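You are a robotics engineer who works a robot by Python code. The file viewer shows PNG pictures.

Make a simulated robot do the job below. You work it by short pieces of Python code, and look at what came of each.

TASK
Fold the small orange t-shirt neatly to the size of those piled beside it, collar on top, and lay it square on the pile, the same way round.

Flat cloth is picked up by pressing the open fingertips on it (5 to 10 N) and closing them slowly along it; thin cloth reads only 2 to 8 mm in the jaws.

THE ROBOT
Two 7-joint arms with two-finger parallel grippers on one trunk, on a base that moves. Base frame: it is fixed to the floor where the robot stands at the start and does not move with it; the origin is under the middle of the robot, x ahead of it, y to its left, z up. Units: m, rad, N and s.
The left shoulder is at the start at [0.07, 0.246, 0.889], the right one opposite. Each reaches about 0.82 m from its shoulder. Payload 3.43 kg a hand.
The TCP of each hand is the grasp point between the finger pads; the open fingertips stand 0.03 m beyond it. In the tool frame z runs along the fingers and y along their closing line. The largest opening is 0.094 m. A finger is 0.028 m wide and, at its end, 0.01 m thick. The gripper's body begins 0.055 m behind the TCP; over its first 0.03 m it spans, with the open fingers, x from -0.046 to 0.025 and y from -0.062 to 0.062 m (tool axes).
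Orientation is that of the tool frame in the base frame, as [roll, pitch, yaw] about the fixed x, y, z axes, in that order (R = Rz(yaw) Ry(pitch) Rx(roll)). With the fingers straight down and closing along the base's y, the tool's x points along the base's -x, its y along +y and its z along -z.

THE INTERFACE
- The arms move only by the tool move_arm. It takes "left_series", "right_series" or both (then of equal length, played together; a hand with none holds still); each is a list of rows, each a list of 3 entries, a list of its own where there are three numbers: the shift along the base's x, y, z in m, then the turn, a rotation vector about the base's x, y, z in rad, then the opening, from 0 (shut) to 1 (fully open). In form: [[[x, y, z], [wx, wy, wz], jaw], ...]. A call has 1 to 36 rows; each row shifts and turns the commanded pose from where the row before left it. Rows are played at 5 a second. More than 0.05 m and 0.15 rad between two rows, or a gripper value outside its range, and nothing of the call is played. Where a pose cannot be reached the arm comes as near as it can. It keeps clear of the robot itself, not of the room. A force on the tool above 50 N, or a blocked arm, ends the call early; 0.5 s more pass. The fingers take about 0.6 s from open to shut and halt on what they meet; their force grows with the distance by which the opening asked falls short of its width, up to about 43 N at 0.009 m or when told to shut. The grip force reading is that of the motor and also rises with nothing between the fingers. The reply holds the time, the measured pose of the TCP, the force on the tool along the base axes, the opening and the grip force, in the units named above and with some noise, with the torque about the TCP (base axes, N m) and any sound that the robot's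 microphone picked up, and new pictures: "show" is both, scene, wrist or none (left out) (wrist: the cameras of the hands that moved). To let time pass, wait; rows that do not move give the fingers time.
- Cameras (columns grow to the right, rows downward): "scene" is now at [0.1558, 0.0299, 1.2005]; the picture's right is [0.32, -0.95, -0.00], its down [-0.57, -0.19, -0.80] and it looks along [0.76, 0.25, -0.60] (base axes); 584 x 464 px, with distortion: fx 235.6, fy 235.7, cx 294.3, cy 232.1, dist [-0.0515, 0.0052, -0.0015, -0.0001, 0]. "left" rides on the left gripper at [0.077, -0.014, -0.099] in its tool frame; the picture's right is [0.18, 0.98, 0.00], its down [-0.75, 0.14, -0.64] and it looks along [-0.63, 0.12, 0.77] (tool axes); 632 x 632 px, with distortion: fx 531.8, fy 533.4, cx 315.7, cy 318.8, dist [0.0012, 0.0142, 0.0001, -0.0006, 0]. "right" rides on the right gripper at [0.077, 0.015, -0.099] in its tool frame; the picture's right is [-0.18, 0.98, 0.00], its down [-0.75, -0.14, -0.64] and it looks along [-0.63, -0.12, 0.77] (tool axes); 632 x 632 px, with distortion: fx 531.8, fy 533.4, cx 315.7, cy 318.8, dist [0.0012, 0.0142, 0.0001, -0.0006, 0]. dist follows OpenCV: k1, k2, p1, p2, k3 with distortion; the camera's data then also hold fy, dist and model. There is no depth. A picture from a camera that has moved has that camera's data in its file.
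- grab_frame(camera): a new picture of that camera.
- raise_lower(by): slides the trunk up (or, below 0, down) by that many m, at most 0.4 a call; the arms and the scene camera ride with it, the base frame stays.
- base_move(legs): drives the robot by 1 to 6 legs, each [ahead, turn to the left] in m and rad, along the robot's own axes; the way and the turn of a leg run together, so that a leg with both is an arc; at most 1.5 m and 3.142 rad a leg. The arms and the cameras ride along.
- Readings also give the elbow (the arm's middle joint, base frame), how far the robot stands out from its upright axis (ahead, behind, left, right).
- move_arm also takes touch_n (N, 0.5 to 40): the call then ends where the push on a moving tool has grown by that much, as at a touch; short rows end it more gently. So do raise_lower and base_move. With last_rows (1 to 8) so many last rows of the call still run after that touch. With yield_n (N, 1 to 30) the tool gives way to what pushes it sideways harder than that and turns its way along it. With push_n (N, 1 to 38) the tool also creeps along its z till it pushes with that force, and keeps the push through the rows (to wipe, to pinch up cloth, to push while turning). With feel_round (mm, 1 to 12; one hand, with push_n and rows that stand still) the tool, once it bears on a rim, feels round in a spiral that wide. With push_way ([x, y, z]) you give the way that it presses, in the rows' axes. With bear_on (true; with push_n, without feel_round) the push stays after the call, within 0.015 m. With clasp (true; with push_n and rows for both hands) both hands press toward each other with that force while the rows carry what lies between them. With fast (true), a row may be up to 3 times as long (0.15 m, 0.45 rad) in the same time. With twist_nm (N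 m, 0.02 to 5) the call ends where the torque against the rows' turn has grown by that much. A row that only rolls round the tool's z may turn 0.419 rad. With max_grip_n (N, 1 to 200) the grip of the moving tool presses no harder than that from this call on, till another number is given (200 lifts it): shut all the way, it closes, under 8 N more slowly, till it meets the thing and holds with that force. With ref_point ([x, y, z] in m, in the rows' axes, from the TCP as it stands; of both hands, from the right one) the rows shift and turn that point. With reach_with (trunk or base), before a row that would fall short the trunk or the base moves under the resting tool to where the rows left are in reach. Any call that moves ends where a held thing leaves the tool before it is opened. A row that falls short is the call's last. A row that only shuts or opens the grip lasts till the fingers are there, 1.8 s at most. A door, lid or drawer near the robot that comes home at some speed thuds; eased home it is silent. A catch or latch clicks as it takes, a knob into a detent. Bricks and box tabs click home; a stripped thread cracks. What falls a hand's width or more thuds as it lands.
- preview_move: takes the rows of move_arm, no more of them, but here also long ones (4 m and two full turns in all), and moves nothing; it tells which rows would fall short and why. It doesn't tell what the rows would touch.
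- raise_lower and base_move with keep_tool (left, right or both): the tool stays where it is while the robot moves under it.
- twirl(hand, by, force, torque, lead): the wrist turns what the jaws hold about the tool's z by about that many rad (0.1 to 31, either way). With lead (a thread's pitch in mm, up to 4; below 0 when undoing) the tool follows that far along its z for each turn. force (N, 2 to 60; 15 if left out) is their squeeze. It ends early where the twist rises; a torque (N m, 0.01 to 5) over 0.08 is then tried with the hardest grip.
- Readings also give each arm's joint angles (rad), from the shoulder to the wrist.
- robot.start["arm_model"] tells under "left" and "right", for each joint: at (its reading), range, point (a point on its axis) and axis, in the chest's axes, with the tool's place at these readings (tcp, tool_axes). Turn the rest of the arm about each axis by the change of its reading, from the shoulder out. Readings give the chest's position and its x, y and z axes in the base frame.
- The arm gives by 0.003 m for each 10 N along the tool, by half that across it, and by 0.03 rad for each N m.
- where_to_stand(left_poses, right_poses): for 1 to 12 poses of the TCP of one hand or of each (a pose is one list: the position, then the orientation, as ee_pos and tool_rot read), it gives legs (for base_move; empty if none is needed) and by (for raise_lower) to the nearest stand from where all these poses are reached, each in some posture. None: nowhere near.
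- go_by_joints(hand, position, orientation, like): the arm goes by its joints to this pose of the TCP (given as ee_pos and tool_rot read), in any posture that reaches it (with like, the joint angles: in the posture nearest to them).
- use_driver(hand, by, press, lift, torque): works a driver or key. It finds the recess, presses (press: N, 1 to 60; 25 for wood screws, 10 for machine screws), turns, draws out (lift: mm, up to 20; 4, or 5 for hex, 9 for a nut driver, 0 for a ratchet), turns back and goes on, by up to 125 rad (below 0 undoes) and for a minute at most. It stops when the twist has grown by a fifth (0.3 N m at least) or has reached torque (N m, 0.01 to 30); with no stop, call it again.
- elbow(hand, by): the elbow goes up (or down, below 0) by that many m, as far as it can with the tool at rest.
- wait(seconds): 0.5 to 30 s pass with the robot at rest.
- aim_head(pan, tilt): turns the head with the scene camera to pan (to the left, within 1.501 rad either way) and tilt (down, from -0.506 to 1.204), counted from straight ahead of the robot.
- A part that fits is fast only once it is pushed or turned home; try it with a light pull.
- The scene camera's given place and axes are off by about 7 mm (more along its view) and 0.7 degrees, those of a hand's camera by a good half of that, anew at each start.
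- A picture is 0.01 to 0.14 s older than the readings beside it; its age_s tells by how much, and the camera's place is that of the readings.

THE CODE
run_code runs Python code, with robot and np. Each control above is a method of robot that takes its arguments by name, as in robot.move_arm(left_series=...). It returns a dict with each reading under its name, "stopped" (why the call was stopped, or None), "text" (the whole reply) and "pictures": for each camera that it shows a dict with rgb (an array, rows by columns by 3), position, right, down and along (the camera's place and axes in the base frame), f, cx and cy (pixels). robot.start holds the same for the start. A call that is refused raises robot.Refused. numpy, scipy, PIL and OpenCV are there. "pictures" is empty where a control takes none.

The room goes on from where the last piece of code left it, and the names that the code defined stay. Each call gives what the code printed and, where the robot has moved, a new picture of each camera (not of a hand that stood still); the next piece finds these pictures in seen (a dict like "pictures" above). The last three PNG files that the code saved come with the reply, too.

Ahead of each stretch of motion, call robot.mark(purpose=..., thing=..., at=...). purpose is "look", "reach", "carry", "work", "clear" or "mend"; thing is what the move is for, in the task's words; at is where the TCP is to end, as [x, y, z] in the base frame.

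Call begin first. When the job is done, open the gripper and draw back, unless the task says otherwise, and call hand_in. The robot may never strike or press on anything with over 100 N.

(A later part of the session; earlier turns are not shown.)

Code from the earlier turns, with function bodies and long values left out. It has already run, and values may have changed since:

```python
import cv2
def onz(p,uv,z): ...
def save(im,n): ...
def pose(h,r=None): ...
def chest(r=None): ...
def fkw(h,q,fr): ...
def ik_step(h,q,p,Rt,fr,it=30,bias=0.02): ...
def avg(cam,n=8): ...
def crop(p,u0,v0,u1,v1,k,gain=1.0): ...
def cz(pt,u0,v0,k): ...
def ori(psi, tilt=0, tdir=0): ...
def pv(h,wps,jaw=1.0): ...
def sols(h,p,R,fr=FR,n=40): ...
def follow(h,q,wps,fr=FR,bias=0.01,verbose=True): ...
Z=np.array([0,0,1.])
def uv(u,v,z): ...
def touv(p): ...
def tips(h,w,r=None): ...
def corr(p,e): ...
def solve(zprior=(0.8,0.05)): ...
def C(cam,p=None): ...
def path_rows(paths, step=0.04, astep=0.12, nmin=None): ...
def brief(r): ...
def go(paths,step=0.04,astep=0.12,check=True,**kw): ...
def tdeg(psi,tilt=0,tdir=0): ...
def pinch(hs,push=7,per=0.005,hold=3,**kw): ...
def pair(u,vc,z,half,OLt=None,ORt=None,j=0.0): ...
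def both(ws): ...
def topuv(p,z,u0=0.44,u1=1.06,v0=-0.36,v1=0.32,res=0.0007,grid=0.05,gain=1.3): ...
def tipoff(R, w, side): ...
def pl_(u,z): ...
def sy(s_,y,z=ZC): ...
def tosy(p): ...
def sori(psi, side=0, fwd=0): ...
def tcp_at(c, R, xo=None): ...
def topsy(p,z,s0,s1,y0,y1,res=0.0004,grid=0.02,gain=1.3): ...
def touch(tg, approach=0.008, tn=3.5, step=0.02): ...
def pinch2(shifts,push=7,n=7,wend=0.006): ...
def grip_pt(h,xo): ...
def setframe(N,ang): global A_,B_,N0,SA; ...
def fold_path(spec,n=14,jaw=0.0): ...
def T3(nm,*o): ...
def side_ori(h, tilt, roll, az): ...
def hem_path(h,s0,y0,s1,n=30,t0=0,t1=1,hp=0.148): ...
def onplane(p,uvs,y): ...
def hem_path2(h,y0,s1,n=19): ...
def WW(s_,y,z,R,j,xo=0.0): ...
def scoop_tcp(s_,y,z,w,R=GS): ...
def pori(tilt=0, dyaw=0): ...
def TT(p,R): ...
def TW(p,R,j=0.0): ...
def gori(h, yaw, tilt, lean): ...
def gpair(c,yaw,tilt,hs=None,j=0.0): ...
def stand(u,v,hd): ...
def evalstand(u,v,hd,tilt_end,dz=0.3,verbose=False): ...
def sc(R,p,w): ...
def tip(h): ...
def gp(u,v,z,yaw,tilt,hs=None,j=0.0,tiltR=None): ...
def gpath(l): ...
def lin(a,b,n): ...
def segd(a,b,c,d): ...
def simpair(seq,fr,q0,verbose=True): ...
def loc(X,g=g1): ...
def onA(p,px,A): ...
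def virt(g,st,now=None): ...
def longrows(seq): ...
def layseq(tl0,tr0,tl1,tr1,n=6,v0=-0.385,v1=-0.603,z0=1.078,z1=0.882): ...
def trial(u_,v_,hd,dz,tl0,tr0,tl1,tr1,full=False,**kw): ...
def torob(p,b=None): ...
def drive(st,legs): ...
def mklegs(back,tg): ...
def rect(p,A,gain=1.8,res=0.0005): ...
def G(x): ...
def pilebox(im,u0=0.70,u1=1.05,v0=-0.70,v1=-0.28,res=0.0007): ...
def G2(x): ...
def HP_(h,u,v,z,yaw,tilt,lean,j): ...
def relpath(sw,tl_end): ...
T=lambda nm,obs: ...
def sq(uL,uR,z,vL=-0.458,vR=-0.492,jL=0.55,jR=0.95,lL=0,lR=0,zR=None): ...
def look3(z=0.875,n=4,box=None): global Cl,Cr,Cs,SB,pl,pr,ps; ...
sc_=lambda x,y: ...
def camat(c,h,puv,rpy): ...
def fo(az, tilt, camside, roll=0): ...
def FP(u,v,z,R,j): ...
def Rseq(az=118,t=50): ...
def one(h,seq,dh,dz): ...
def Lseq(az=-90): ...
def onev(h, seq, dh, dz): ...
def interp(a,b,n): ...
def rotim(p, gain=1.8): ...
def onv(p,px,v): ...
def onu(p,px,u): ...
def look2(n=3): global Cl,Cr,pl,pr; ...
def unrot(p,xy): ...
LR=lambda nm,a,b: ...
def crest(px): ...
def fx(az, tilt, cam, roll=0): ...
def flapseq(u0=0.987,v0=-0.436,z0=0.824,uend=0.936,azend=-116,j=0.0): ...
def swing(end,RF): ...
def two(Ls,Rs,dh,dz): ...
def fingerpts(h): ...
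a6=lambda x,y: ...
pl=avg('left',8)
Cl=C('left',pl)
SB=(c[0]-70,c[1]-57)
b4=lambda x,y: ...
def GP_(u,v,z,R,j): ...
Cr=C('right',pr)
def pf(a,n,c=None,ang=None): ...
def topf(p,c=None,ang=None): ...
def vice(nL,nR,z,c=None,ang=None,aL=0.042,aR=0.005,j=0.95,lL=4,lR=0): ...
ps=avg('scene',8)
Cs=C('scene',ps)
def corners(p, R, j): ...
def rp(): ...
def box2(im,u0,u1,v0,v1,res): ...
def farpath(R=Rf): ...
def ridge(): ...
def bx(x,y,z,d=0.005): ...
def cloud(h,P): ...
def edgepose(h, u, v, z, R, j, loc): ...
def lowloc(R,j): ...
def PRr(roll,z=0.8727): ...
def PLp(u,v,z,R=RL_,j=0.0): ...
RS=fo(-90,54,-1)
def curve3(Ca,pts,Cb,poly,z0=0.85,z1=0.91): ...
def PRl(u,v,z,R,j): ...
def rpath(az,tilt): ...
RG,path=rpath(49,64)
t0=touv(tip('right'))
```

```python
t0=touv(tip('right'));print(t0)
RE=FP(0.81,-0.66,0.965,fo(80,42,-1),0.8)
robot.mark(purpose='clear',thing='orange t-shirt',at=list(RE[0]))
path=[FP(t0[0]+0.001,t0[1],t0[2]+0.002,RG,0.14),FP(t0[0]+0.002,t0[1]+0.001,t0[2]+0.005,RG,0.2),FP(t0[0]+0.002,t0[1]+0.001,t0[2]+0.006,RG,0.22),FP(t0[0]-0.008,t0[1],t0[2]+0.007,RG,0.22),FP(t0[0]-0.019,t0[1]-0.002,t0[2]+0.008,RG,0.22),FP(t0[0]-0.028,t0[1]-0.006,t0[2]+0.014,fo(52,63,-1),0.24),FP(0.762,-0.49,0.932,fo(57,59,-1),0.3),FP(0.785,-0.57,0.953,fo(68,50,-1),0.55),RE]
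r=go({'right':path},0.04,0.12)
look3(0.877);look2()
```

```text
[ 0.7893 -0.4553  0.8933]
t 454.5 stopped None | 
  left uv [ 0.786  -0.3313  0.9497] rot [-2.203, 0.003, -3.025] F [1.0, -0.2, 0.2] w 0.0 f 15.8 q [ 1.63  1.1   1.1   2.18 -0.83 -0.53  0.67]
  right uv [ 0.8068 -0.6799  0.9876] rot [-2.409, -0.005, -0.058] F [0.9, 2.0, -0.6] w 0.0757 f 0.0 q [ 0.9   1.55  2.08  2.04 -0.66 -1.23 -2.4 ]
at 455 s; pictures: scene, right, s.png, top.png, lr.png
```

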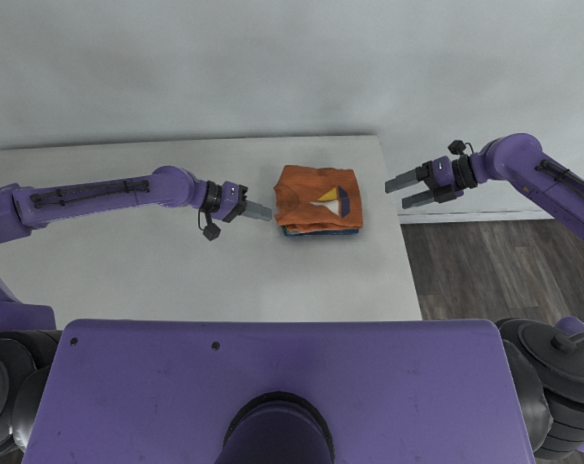

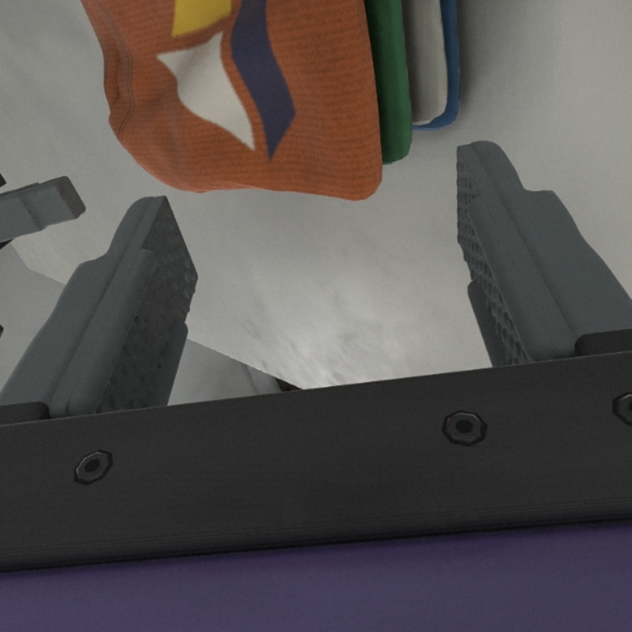

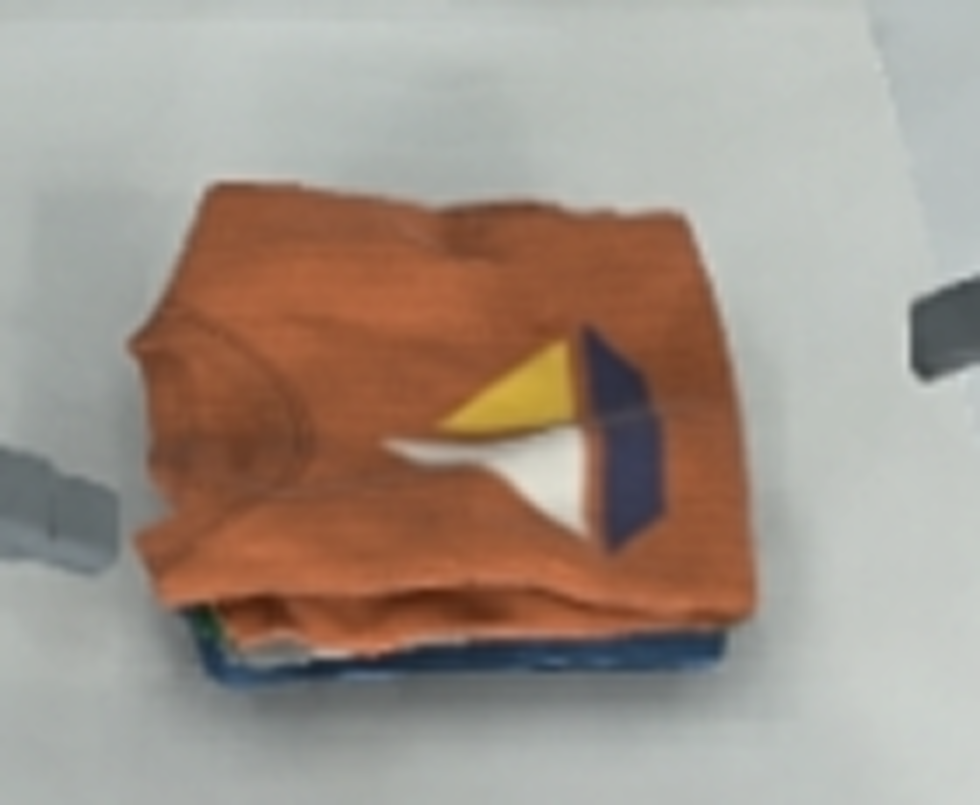

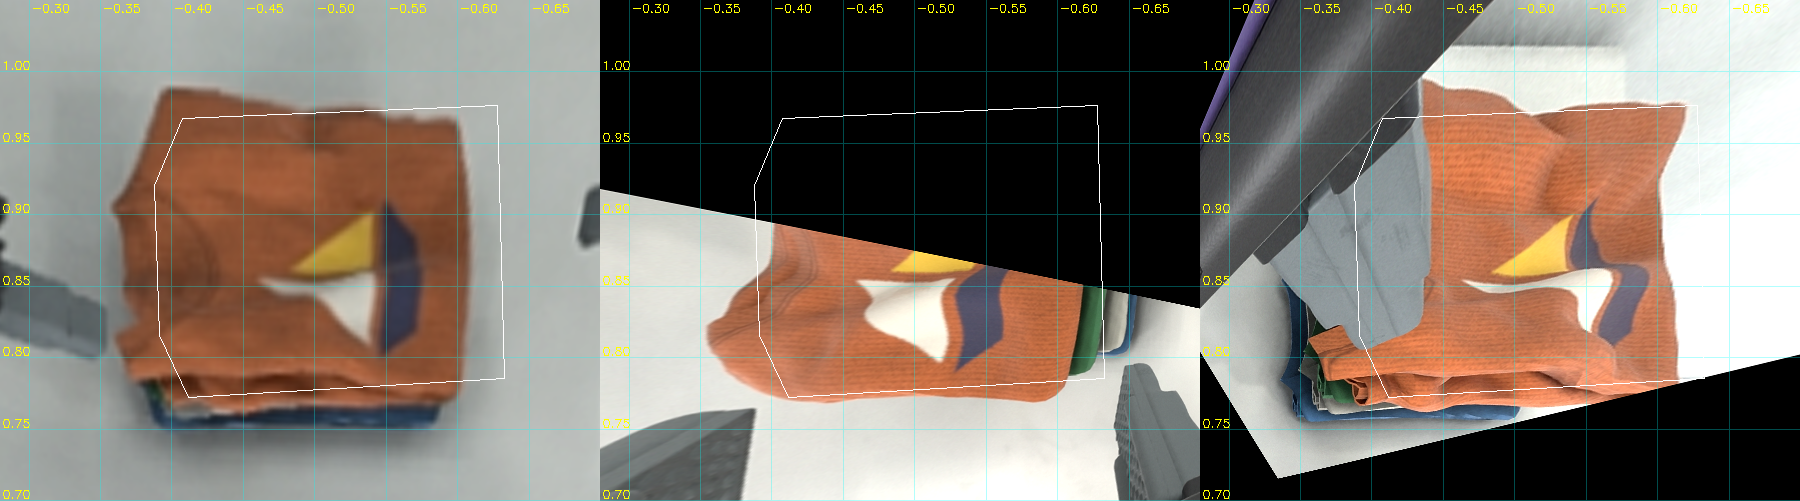

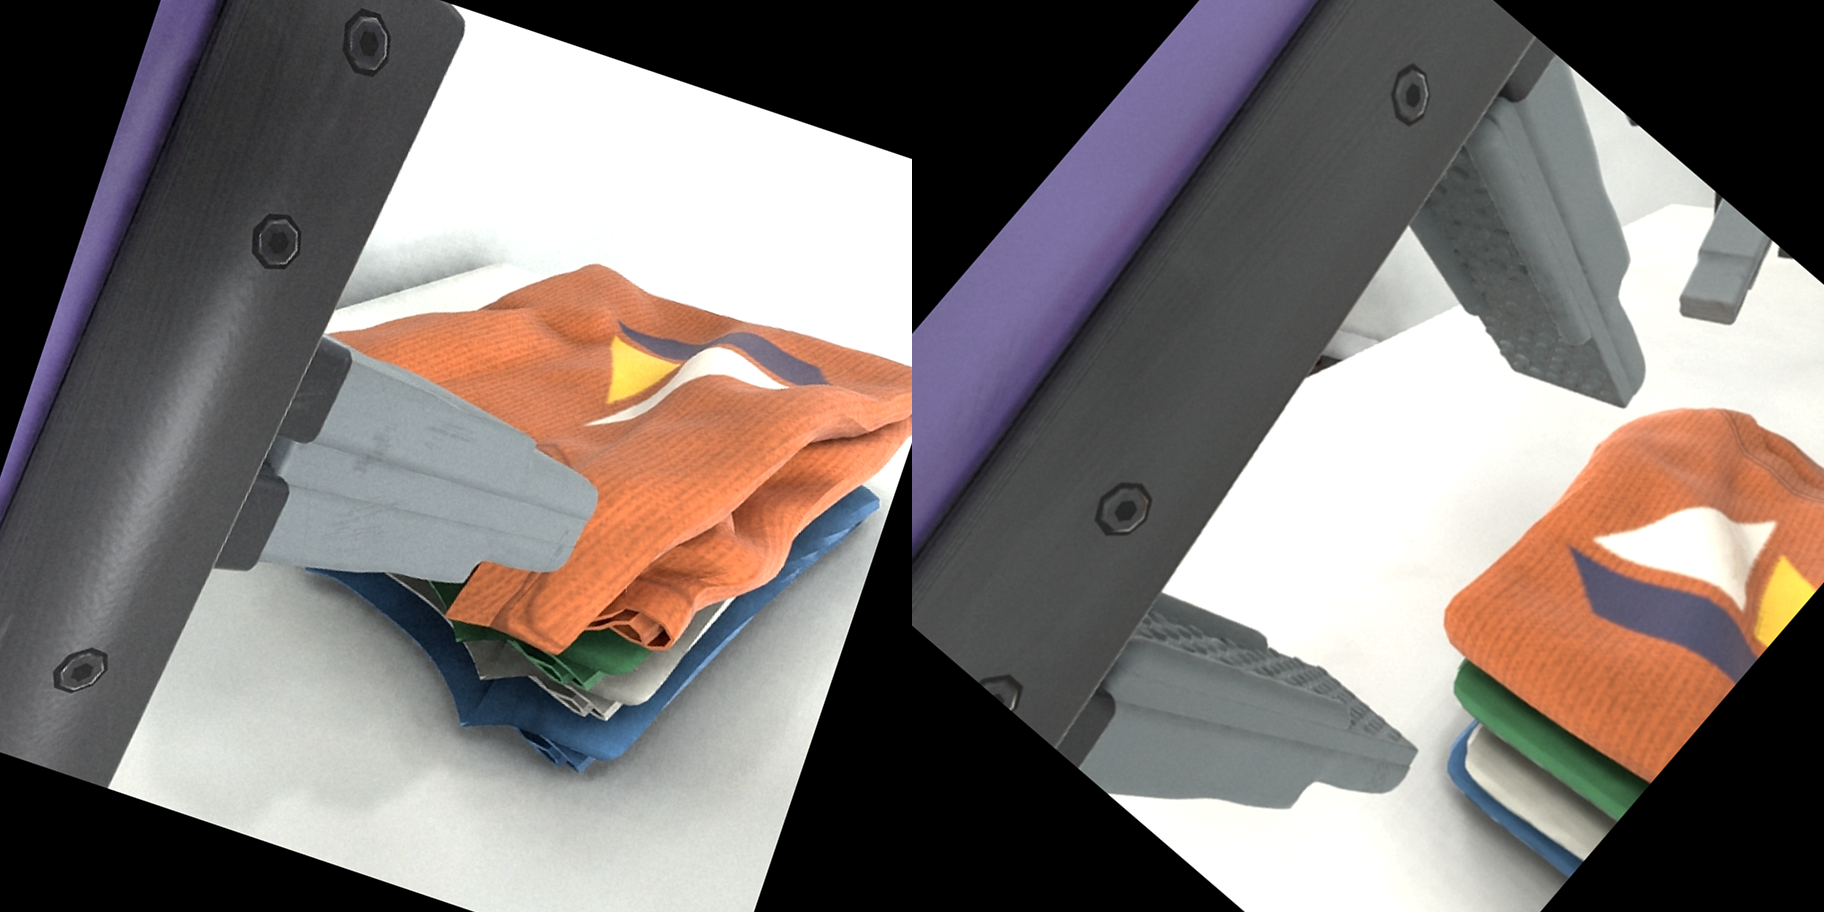

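```python
def ur(p,x,y):
    up=np.array([np.dot(Z,p['right']),np.dot(Z,p['down'])]);ang=np.degrees(np.arctan2(up[0],-up[1]))
    M=cv2.getRotationMatrix2D((316,316),ang,1.35);M[:,2]+=140;return cv2.invertAffineTransform(M)@np.array([x,y,1.])
T('near shoulder',[(Cl,ur(pl,558,652)),(Cs,sc_(168,604))])
T('near neck',[(Cl,ur(pl,446,618)),(Cs,sc_(135,540))])
T('hem corner',[(Cl,ur(pl,668,650)),(Cs,sc_(235,648))])
T('white tip',[(Cl,ur(pl,587,424)),(Cs,sc_(383,441)),(Cr,(157,57))])
T('white foot',[(Cs,sc_(588,538)),(Cr,(254,151))])
T('hull tip',[(Cs,sc_(611,553)),(Cr,(270,160))])
T('near fold corner',[(Cs,sc_(750,612)),(Cr,(370,194))])
T('far fold corner',[(Cl,ur(pl,596,265)),(Cs,sc_(682,216))])
edge_r=[(112,130),(130,155),(155,178),(185,190),(240,187),(280,190),(330,197),(360,200)]
for o in curve3(Cs,[sc_(*p) for p in[(220,598),(300,594),(380,590),(470,582),(540,588),(620,605)]],Cr,edge_r):print(o)
for o in curve3(Cs,[sc_(*p) for p in[(330,655),(370,657),(450,642),(550,640)]],Cr,edge_r,0.85,0.885):print('hem',o)
for o in curve3(Cs,[sc_(*p) for p in[(420,458),(460,465),(490,470),(530,497)]],Cr,[(157,57),(176,76),(180,98),(215,122),(254,151)]):print('sail',o)
```

```text
near shoulder (array([ 0.788, -0.374,  0.87 ]), [array([ 0.6, -1. ]), array([-0. , -0.1])])
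near neck (array([ 0.818, -0.361,  0.868]), [array([ 1. , -2.3]), array([-0.1, -0.3])])
hem corner (array([ 0.77 , -0.4  ,  0.867]), [array([ 0.9, -1.4]), array([ 0. , -0.2])])
white tip (array([ 0.853, -0.462,  0.878]), [array([0.3, 0.6]), array([ 0.1, -0. ]), array([0.2, 0.6])])
white foot (array([ 0.801, -0.537,  0.89 ]), [array([-0.1, -0.1]), array([0.7, 0.6])])
hull tip (array([ 0.795, -0.545,  0.888]), [array([-0.1, -0.2]), array([1. , 0.8])])
near fold corner (array([ 0.773, -0.598,  0.879]), [array([-0.3, -0.3]), array([1.7, 1.6])])
far fold corner (array([ 0.958, -0.597,  0.885]), [array([ 0.4, -1.4]), array([-0.1, -0.3])])
([0.783, -0.395, 0.882], 0.41)
([0.781, -0.425, 0.888], 0.23)
([0.779, -0.455, 0.894], 0.29)
([0.781, -0.489, 0.894], 0.16)
([0.78, -0.516, 0.889], 0.36)
([0.775, -0.548, 0.882], 0.56)
hem ([0.765, -0.437, 0.865], 0.05)
hem ([0.765, -0.452, 0.862], 0.12)
hem ([0.768, -0.483, 0.867], 0.44)
hem ([0.767, -0.522, 0.868], 0.48)
sail ([0.843, -0.476, 0.88], 0.21)
sail ([0.833, -0.49, 0.891], 0.37)
sail ([0.829, -0.501, 0.894], 0.3)
sail ([0.818, -0.516, 0.892], 0.19)
at 455 s; pictures: none, as the robot has not moved
```

```python
LE=FP(0.83,-0.23,1.01,fo(-90,45,-1),1.0);RE=FP(0.83,-0.72,1.02,fo(82,38,-1),1.0)
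robot.mark(purpose='clear',thing='orange t-shirt',at=list(LE[0]))
r=go({'left':[FP(0.80,-0.30,0.965,fo(-90,50,-1),0.4),LE],'right':[FP(0.82,-0.69,0.99,fo(81,40,-1),0.9),RE]},0.035,0.12)
look3(0.88);look2()
save(crop(ps,SB[0],SB[1],SB[0]+140,SB[1]+115,7,1.3),'s.png')
print('blue near-fold corner',touv(onz(Cs,sc_(722,668),0.808)[0]).round(3))
```

```text
t 456.1 stopped None | 
  left uv [ 0.8303 -0.2088  1.0306] rot [-2.355, -0.002, -3.028] F [1.4, -0.2, 1.0] w 0.094 f 0.1 q [ 1.88  1.35  1.17  2.08 -0.56 -1.15  0.8 ]
  right uv [ 0.8275 -0.7381  1.0434] rot [-2.482, -0.002, -0.023] F [-0.4, 1.4, -1.5] w 0.0937 f 0.0 q [ 1.03  1.52  2.14  1.87 -0.51 -1.59 -2.28]
blue near-fold corner [ 0.778 -0.607  0.808]
at 456 s; pictures: scene, right, left, top.png, lr.png, s.png
```

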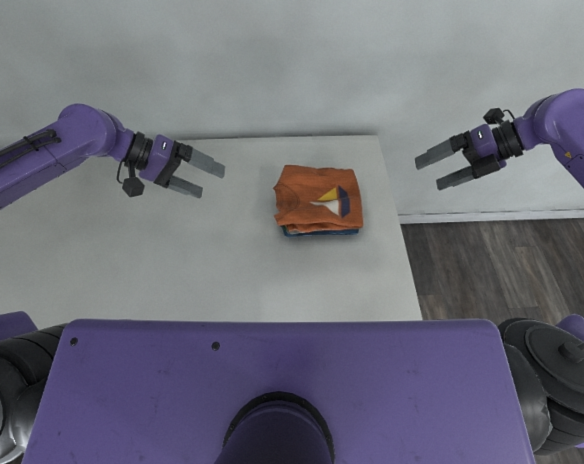

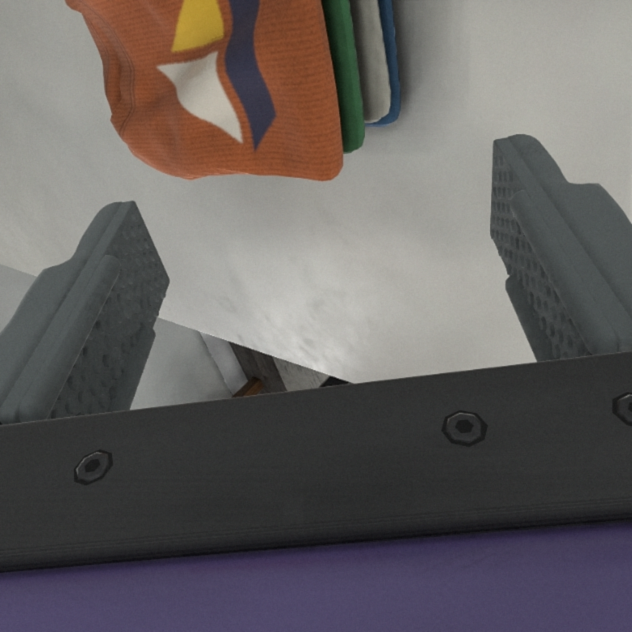

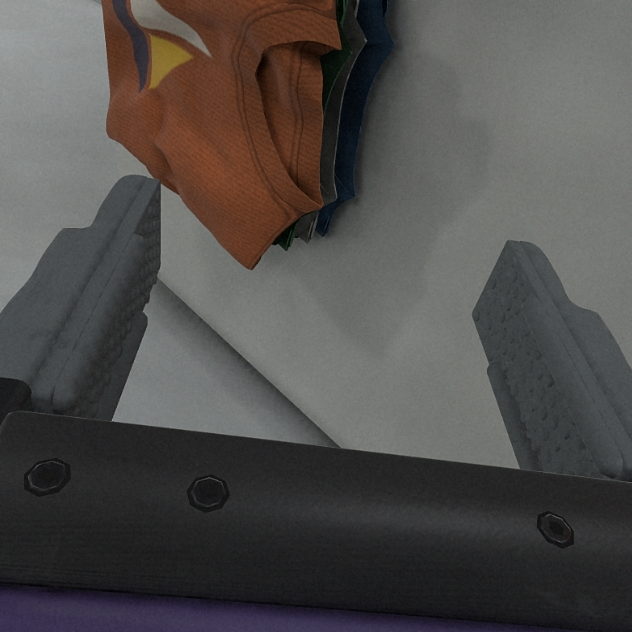

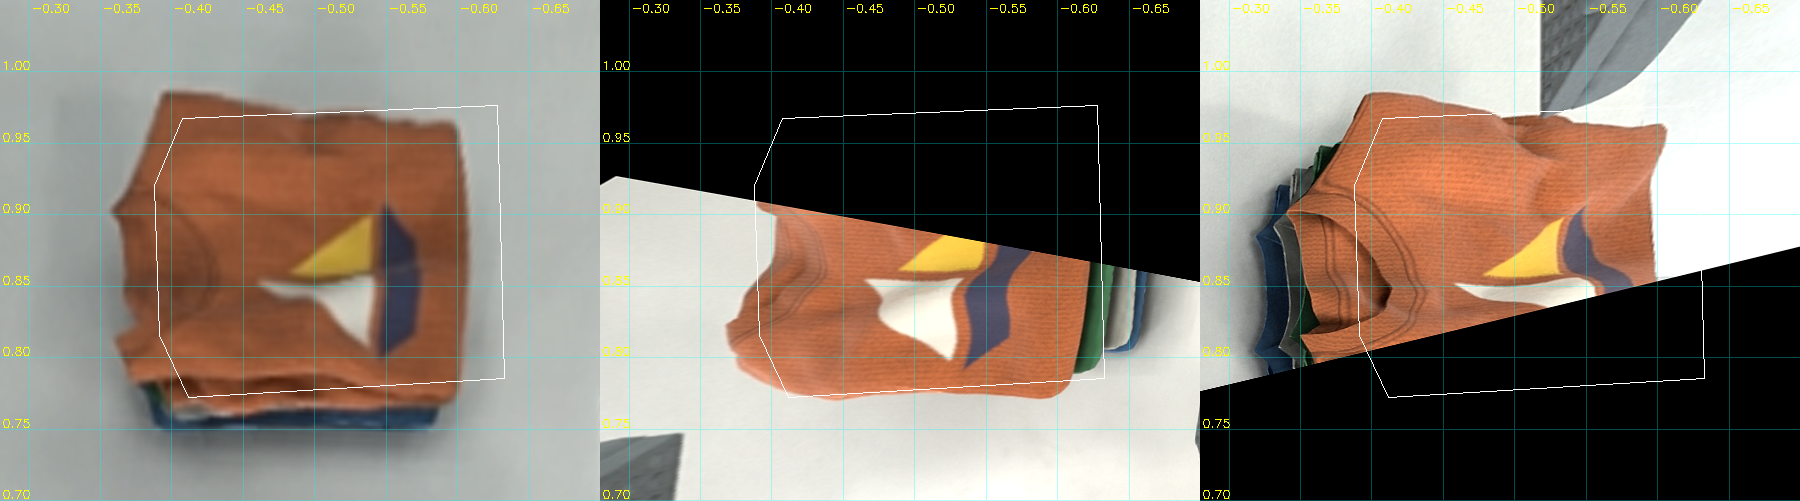

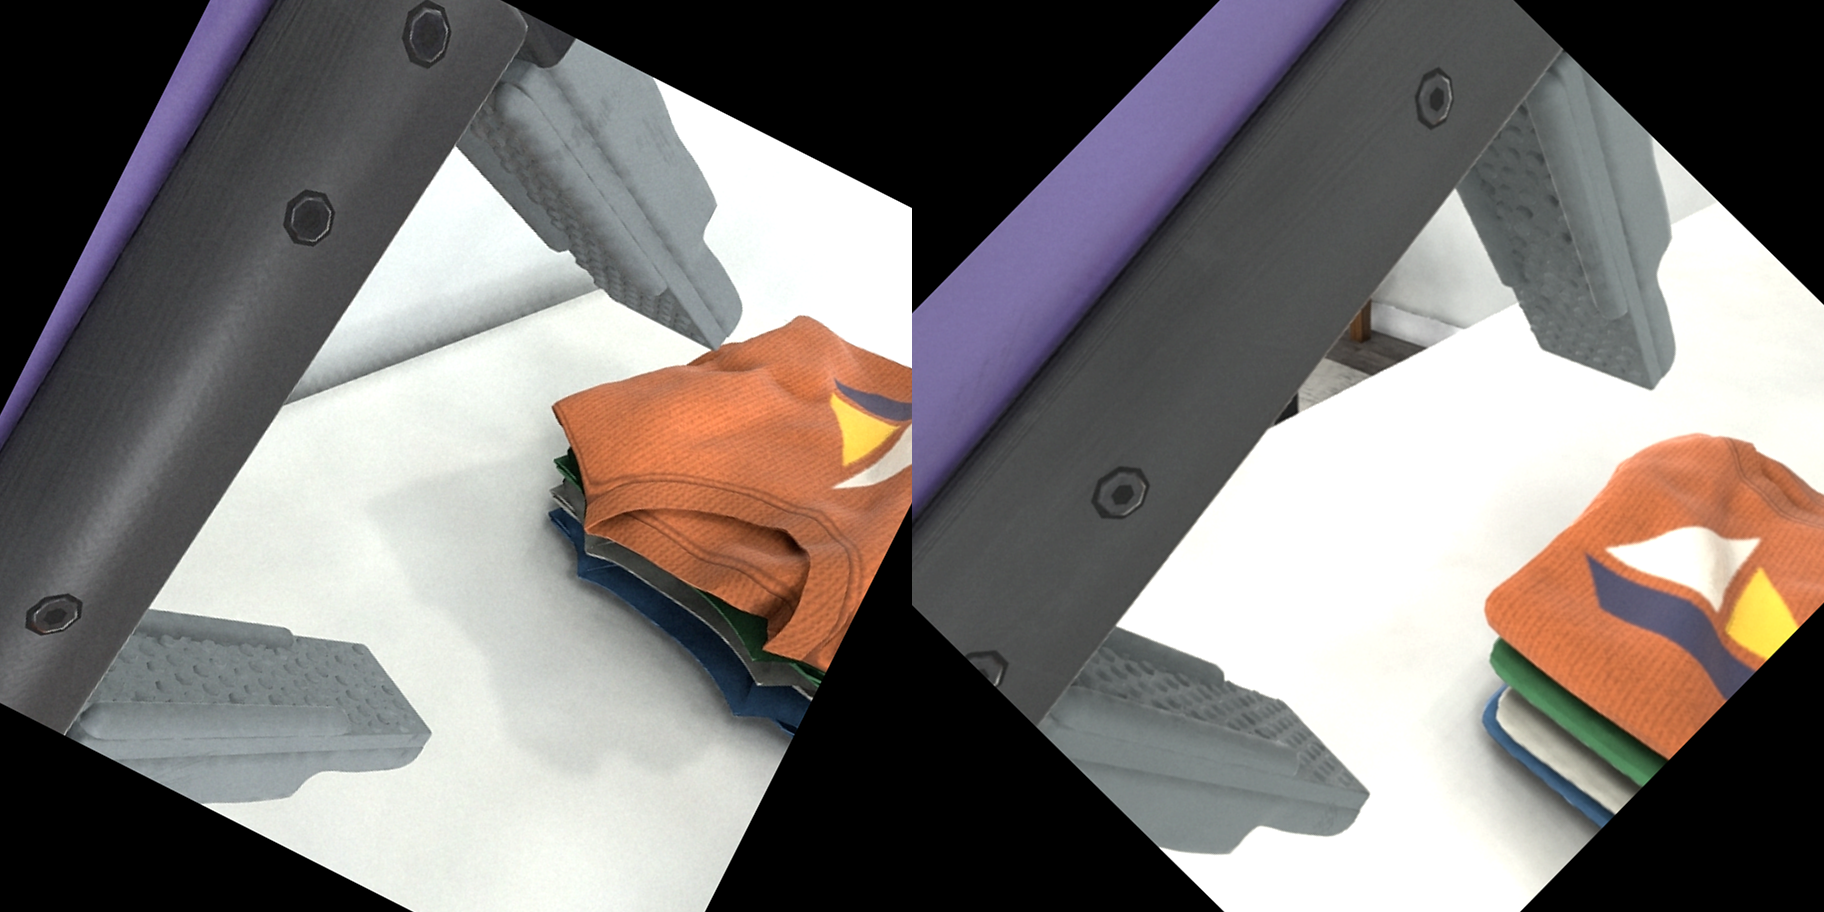

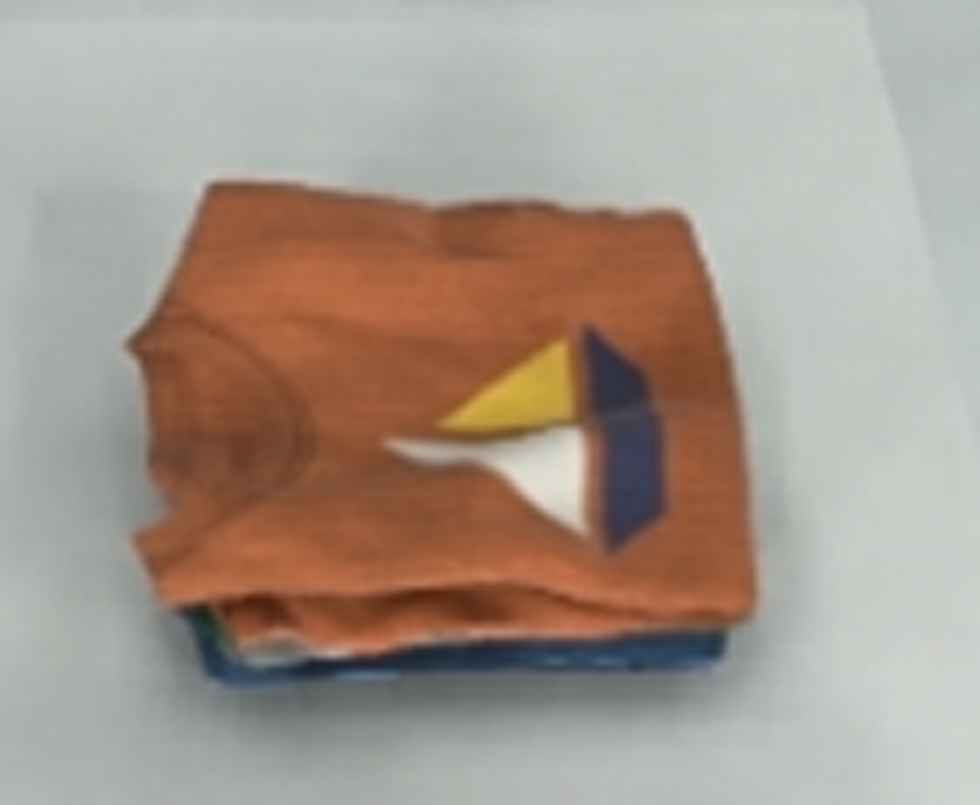

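Request:
hand_in()

```text
Handed in.
```

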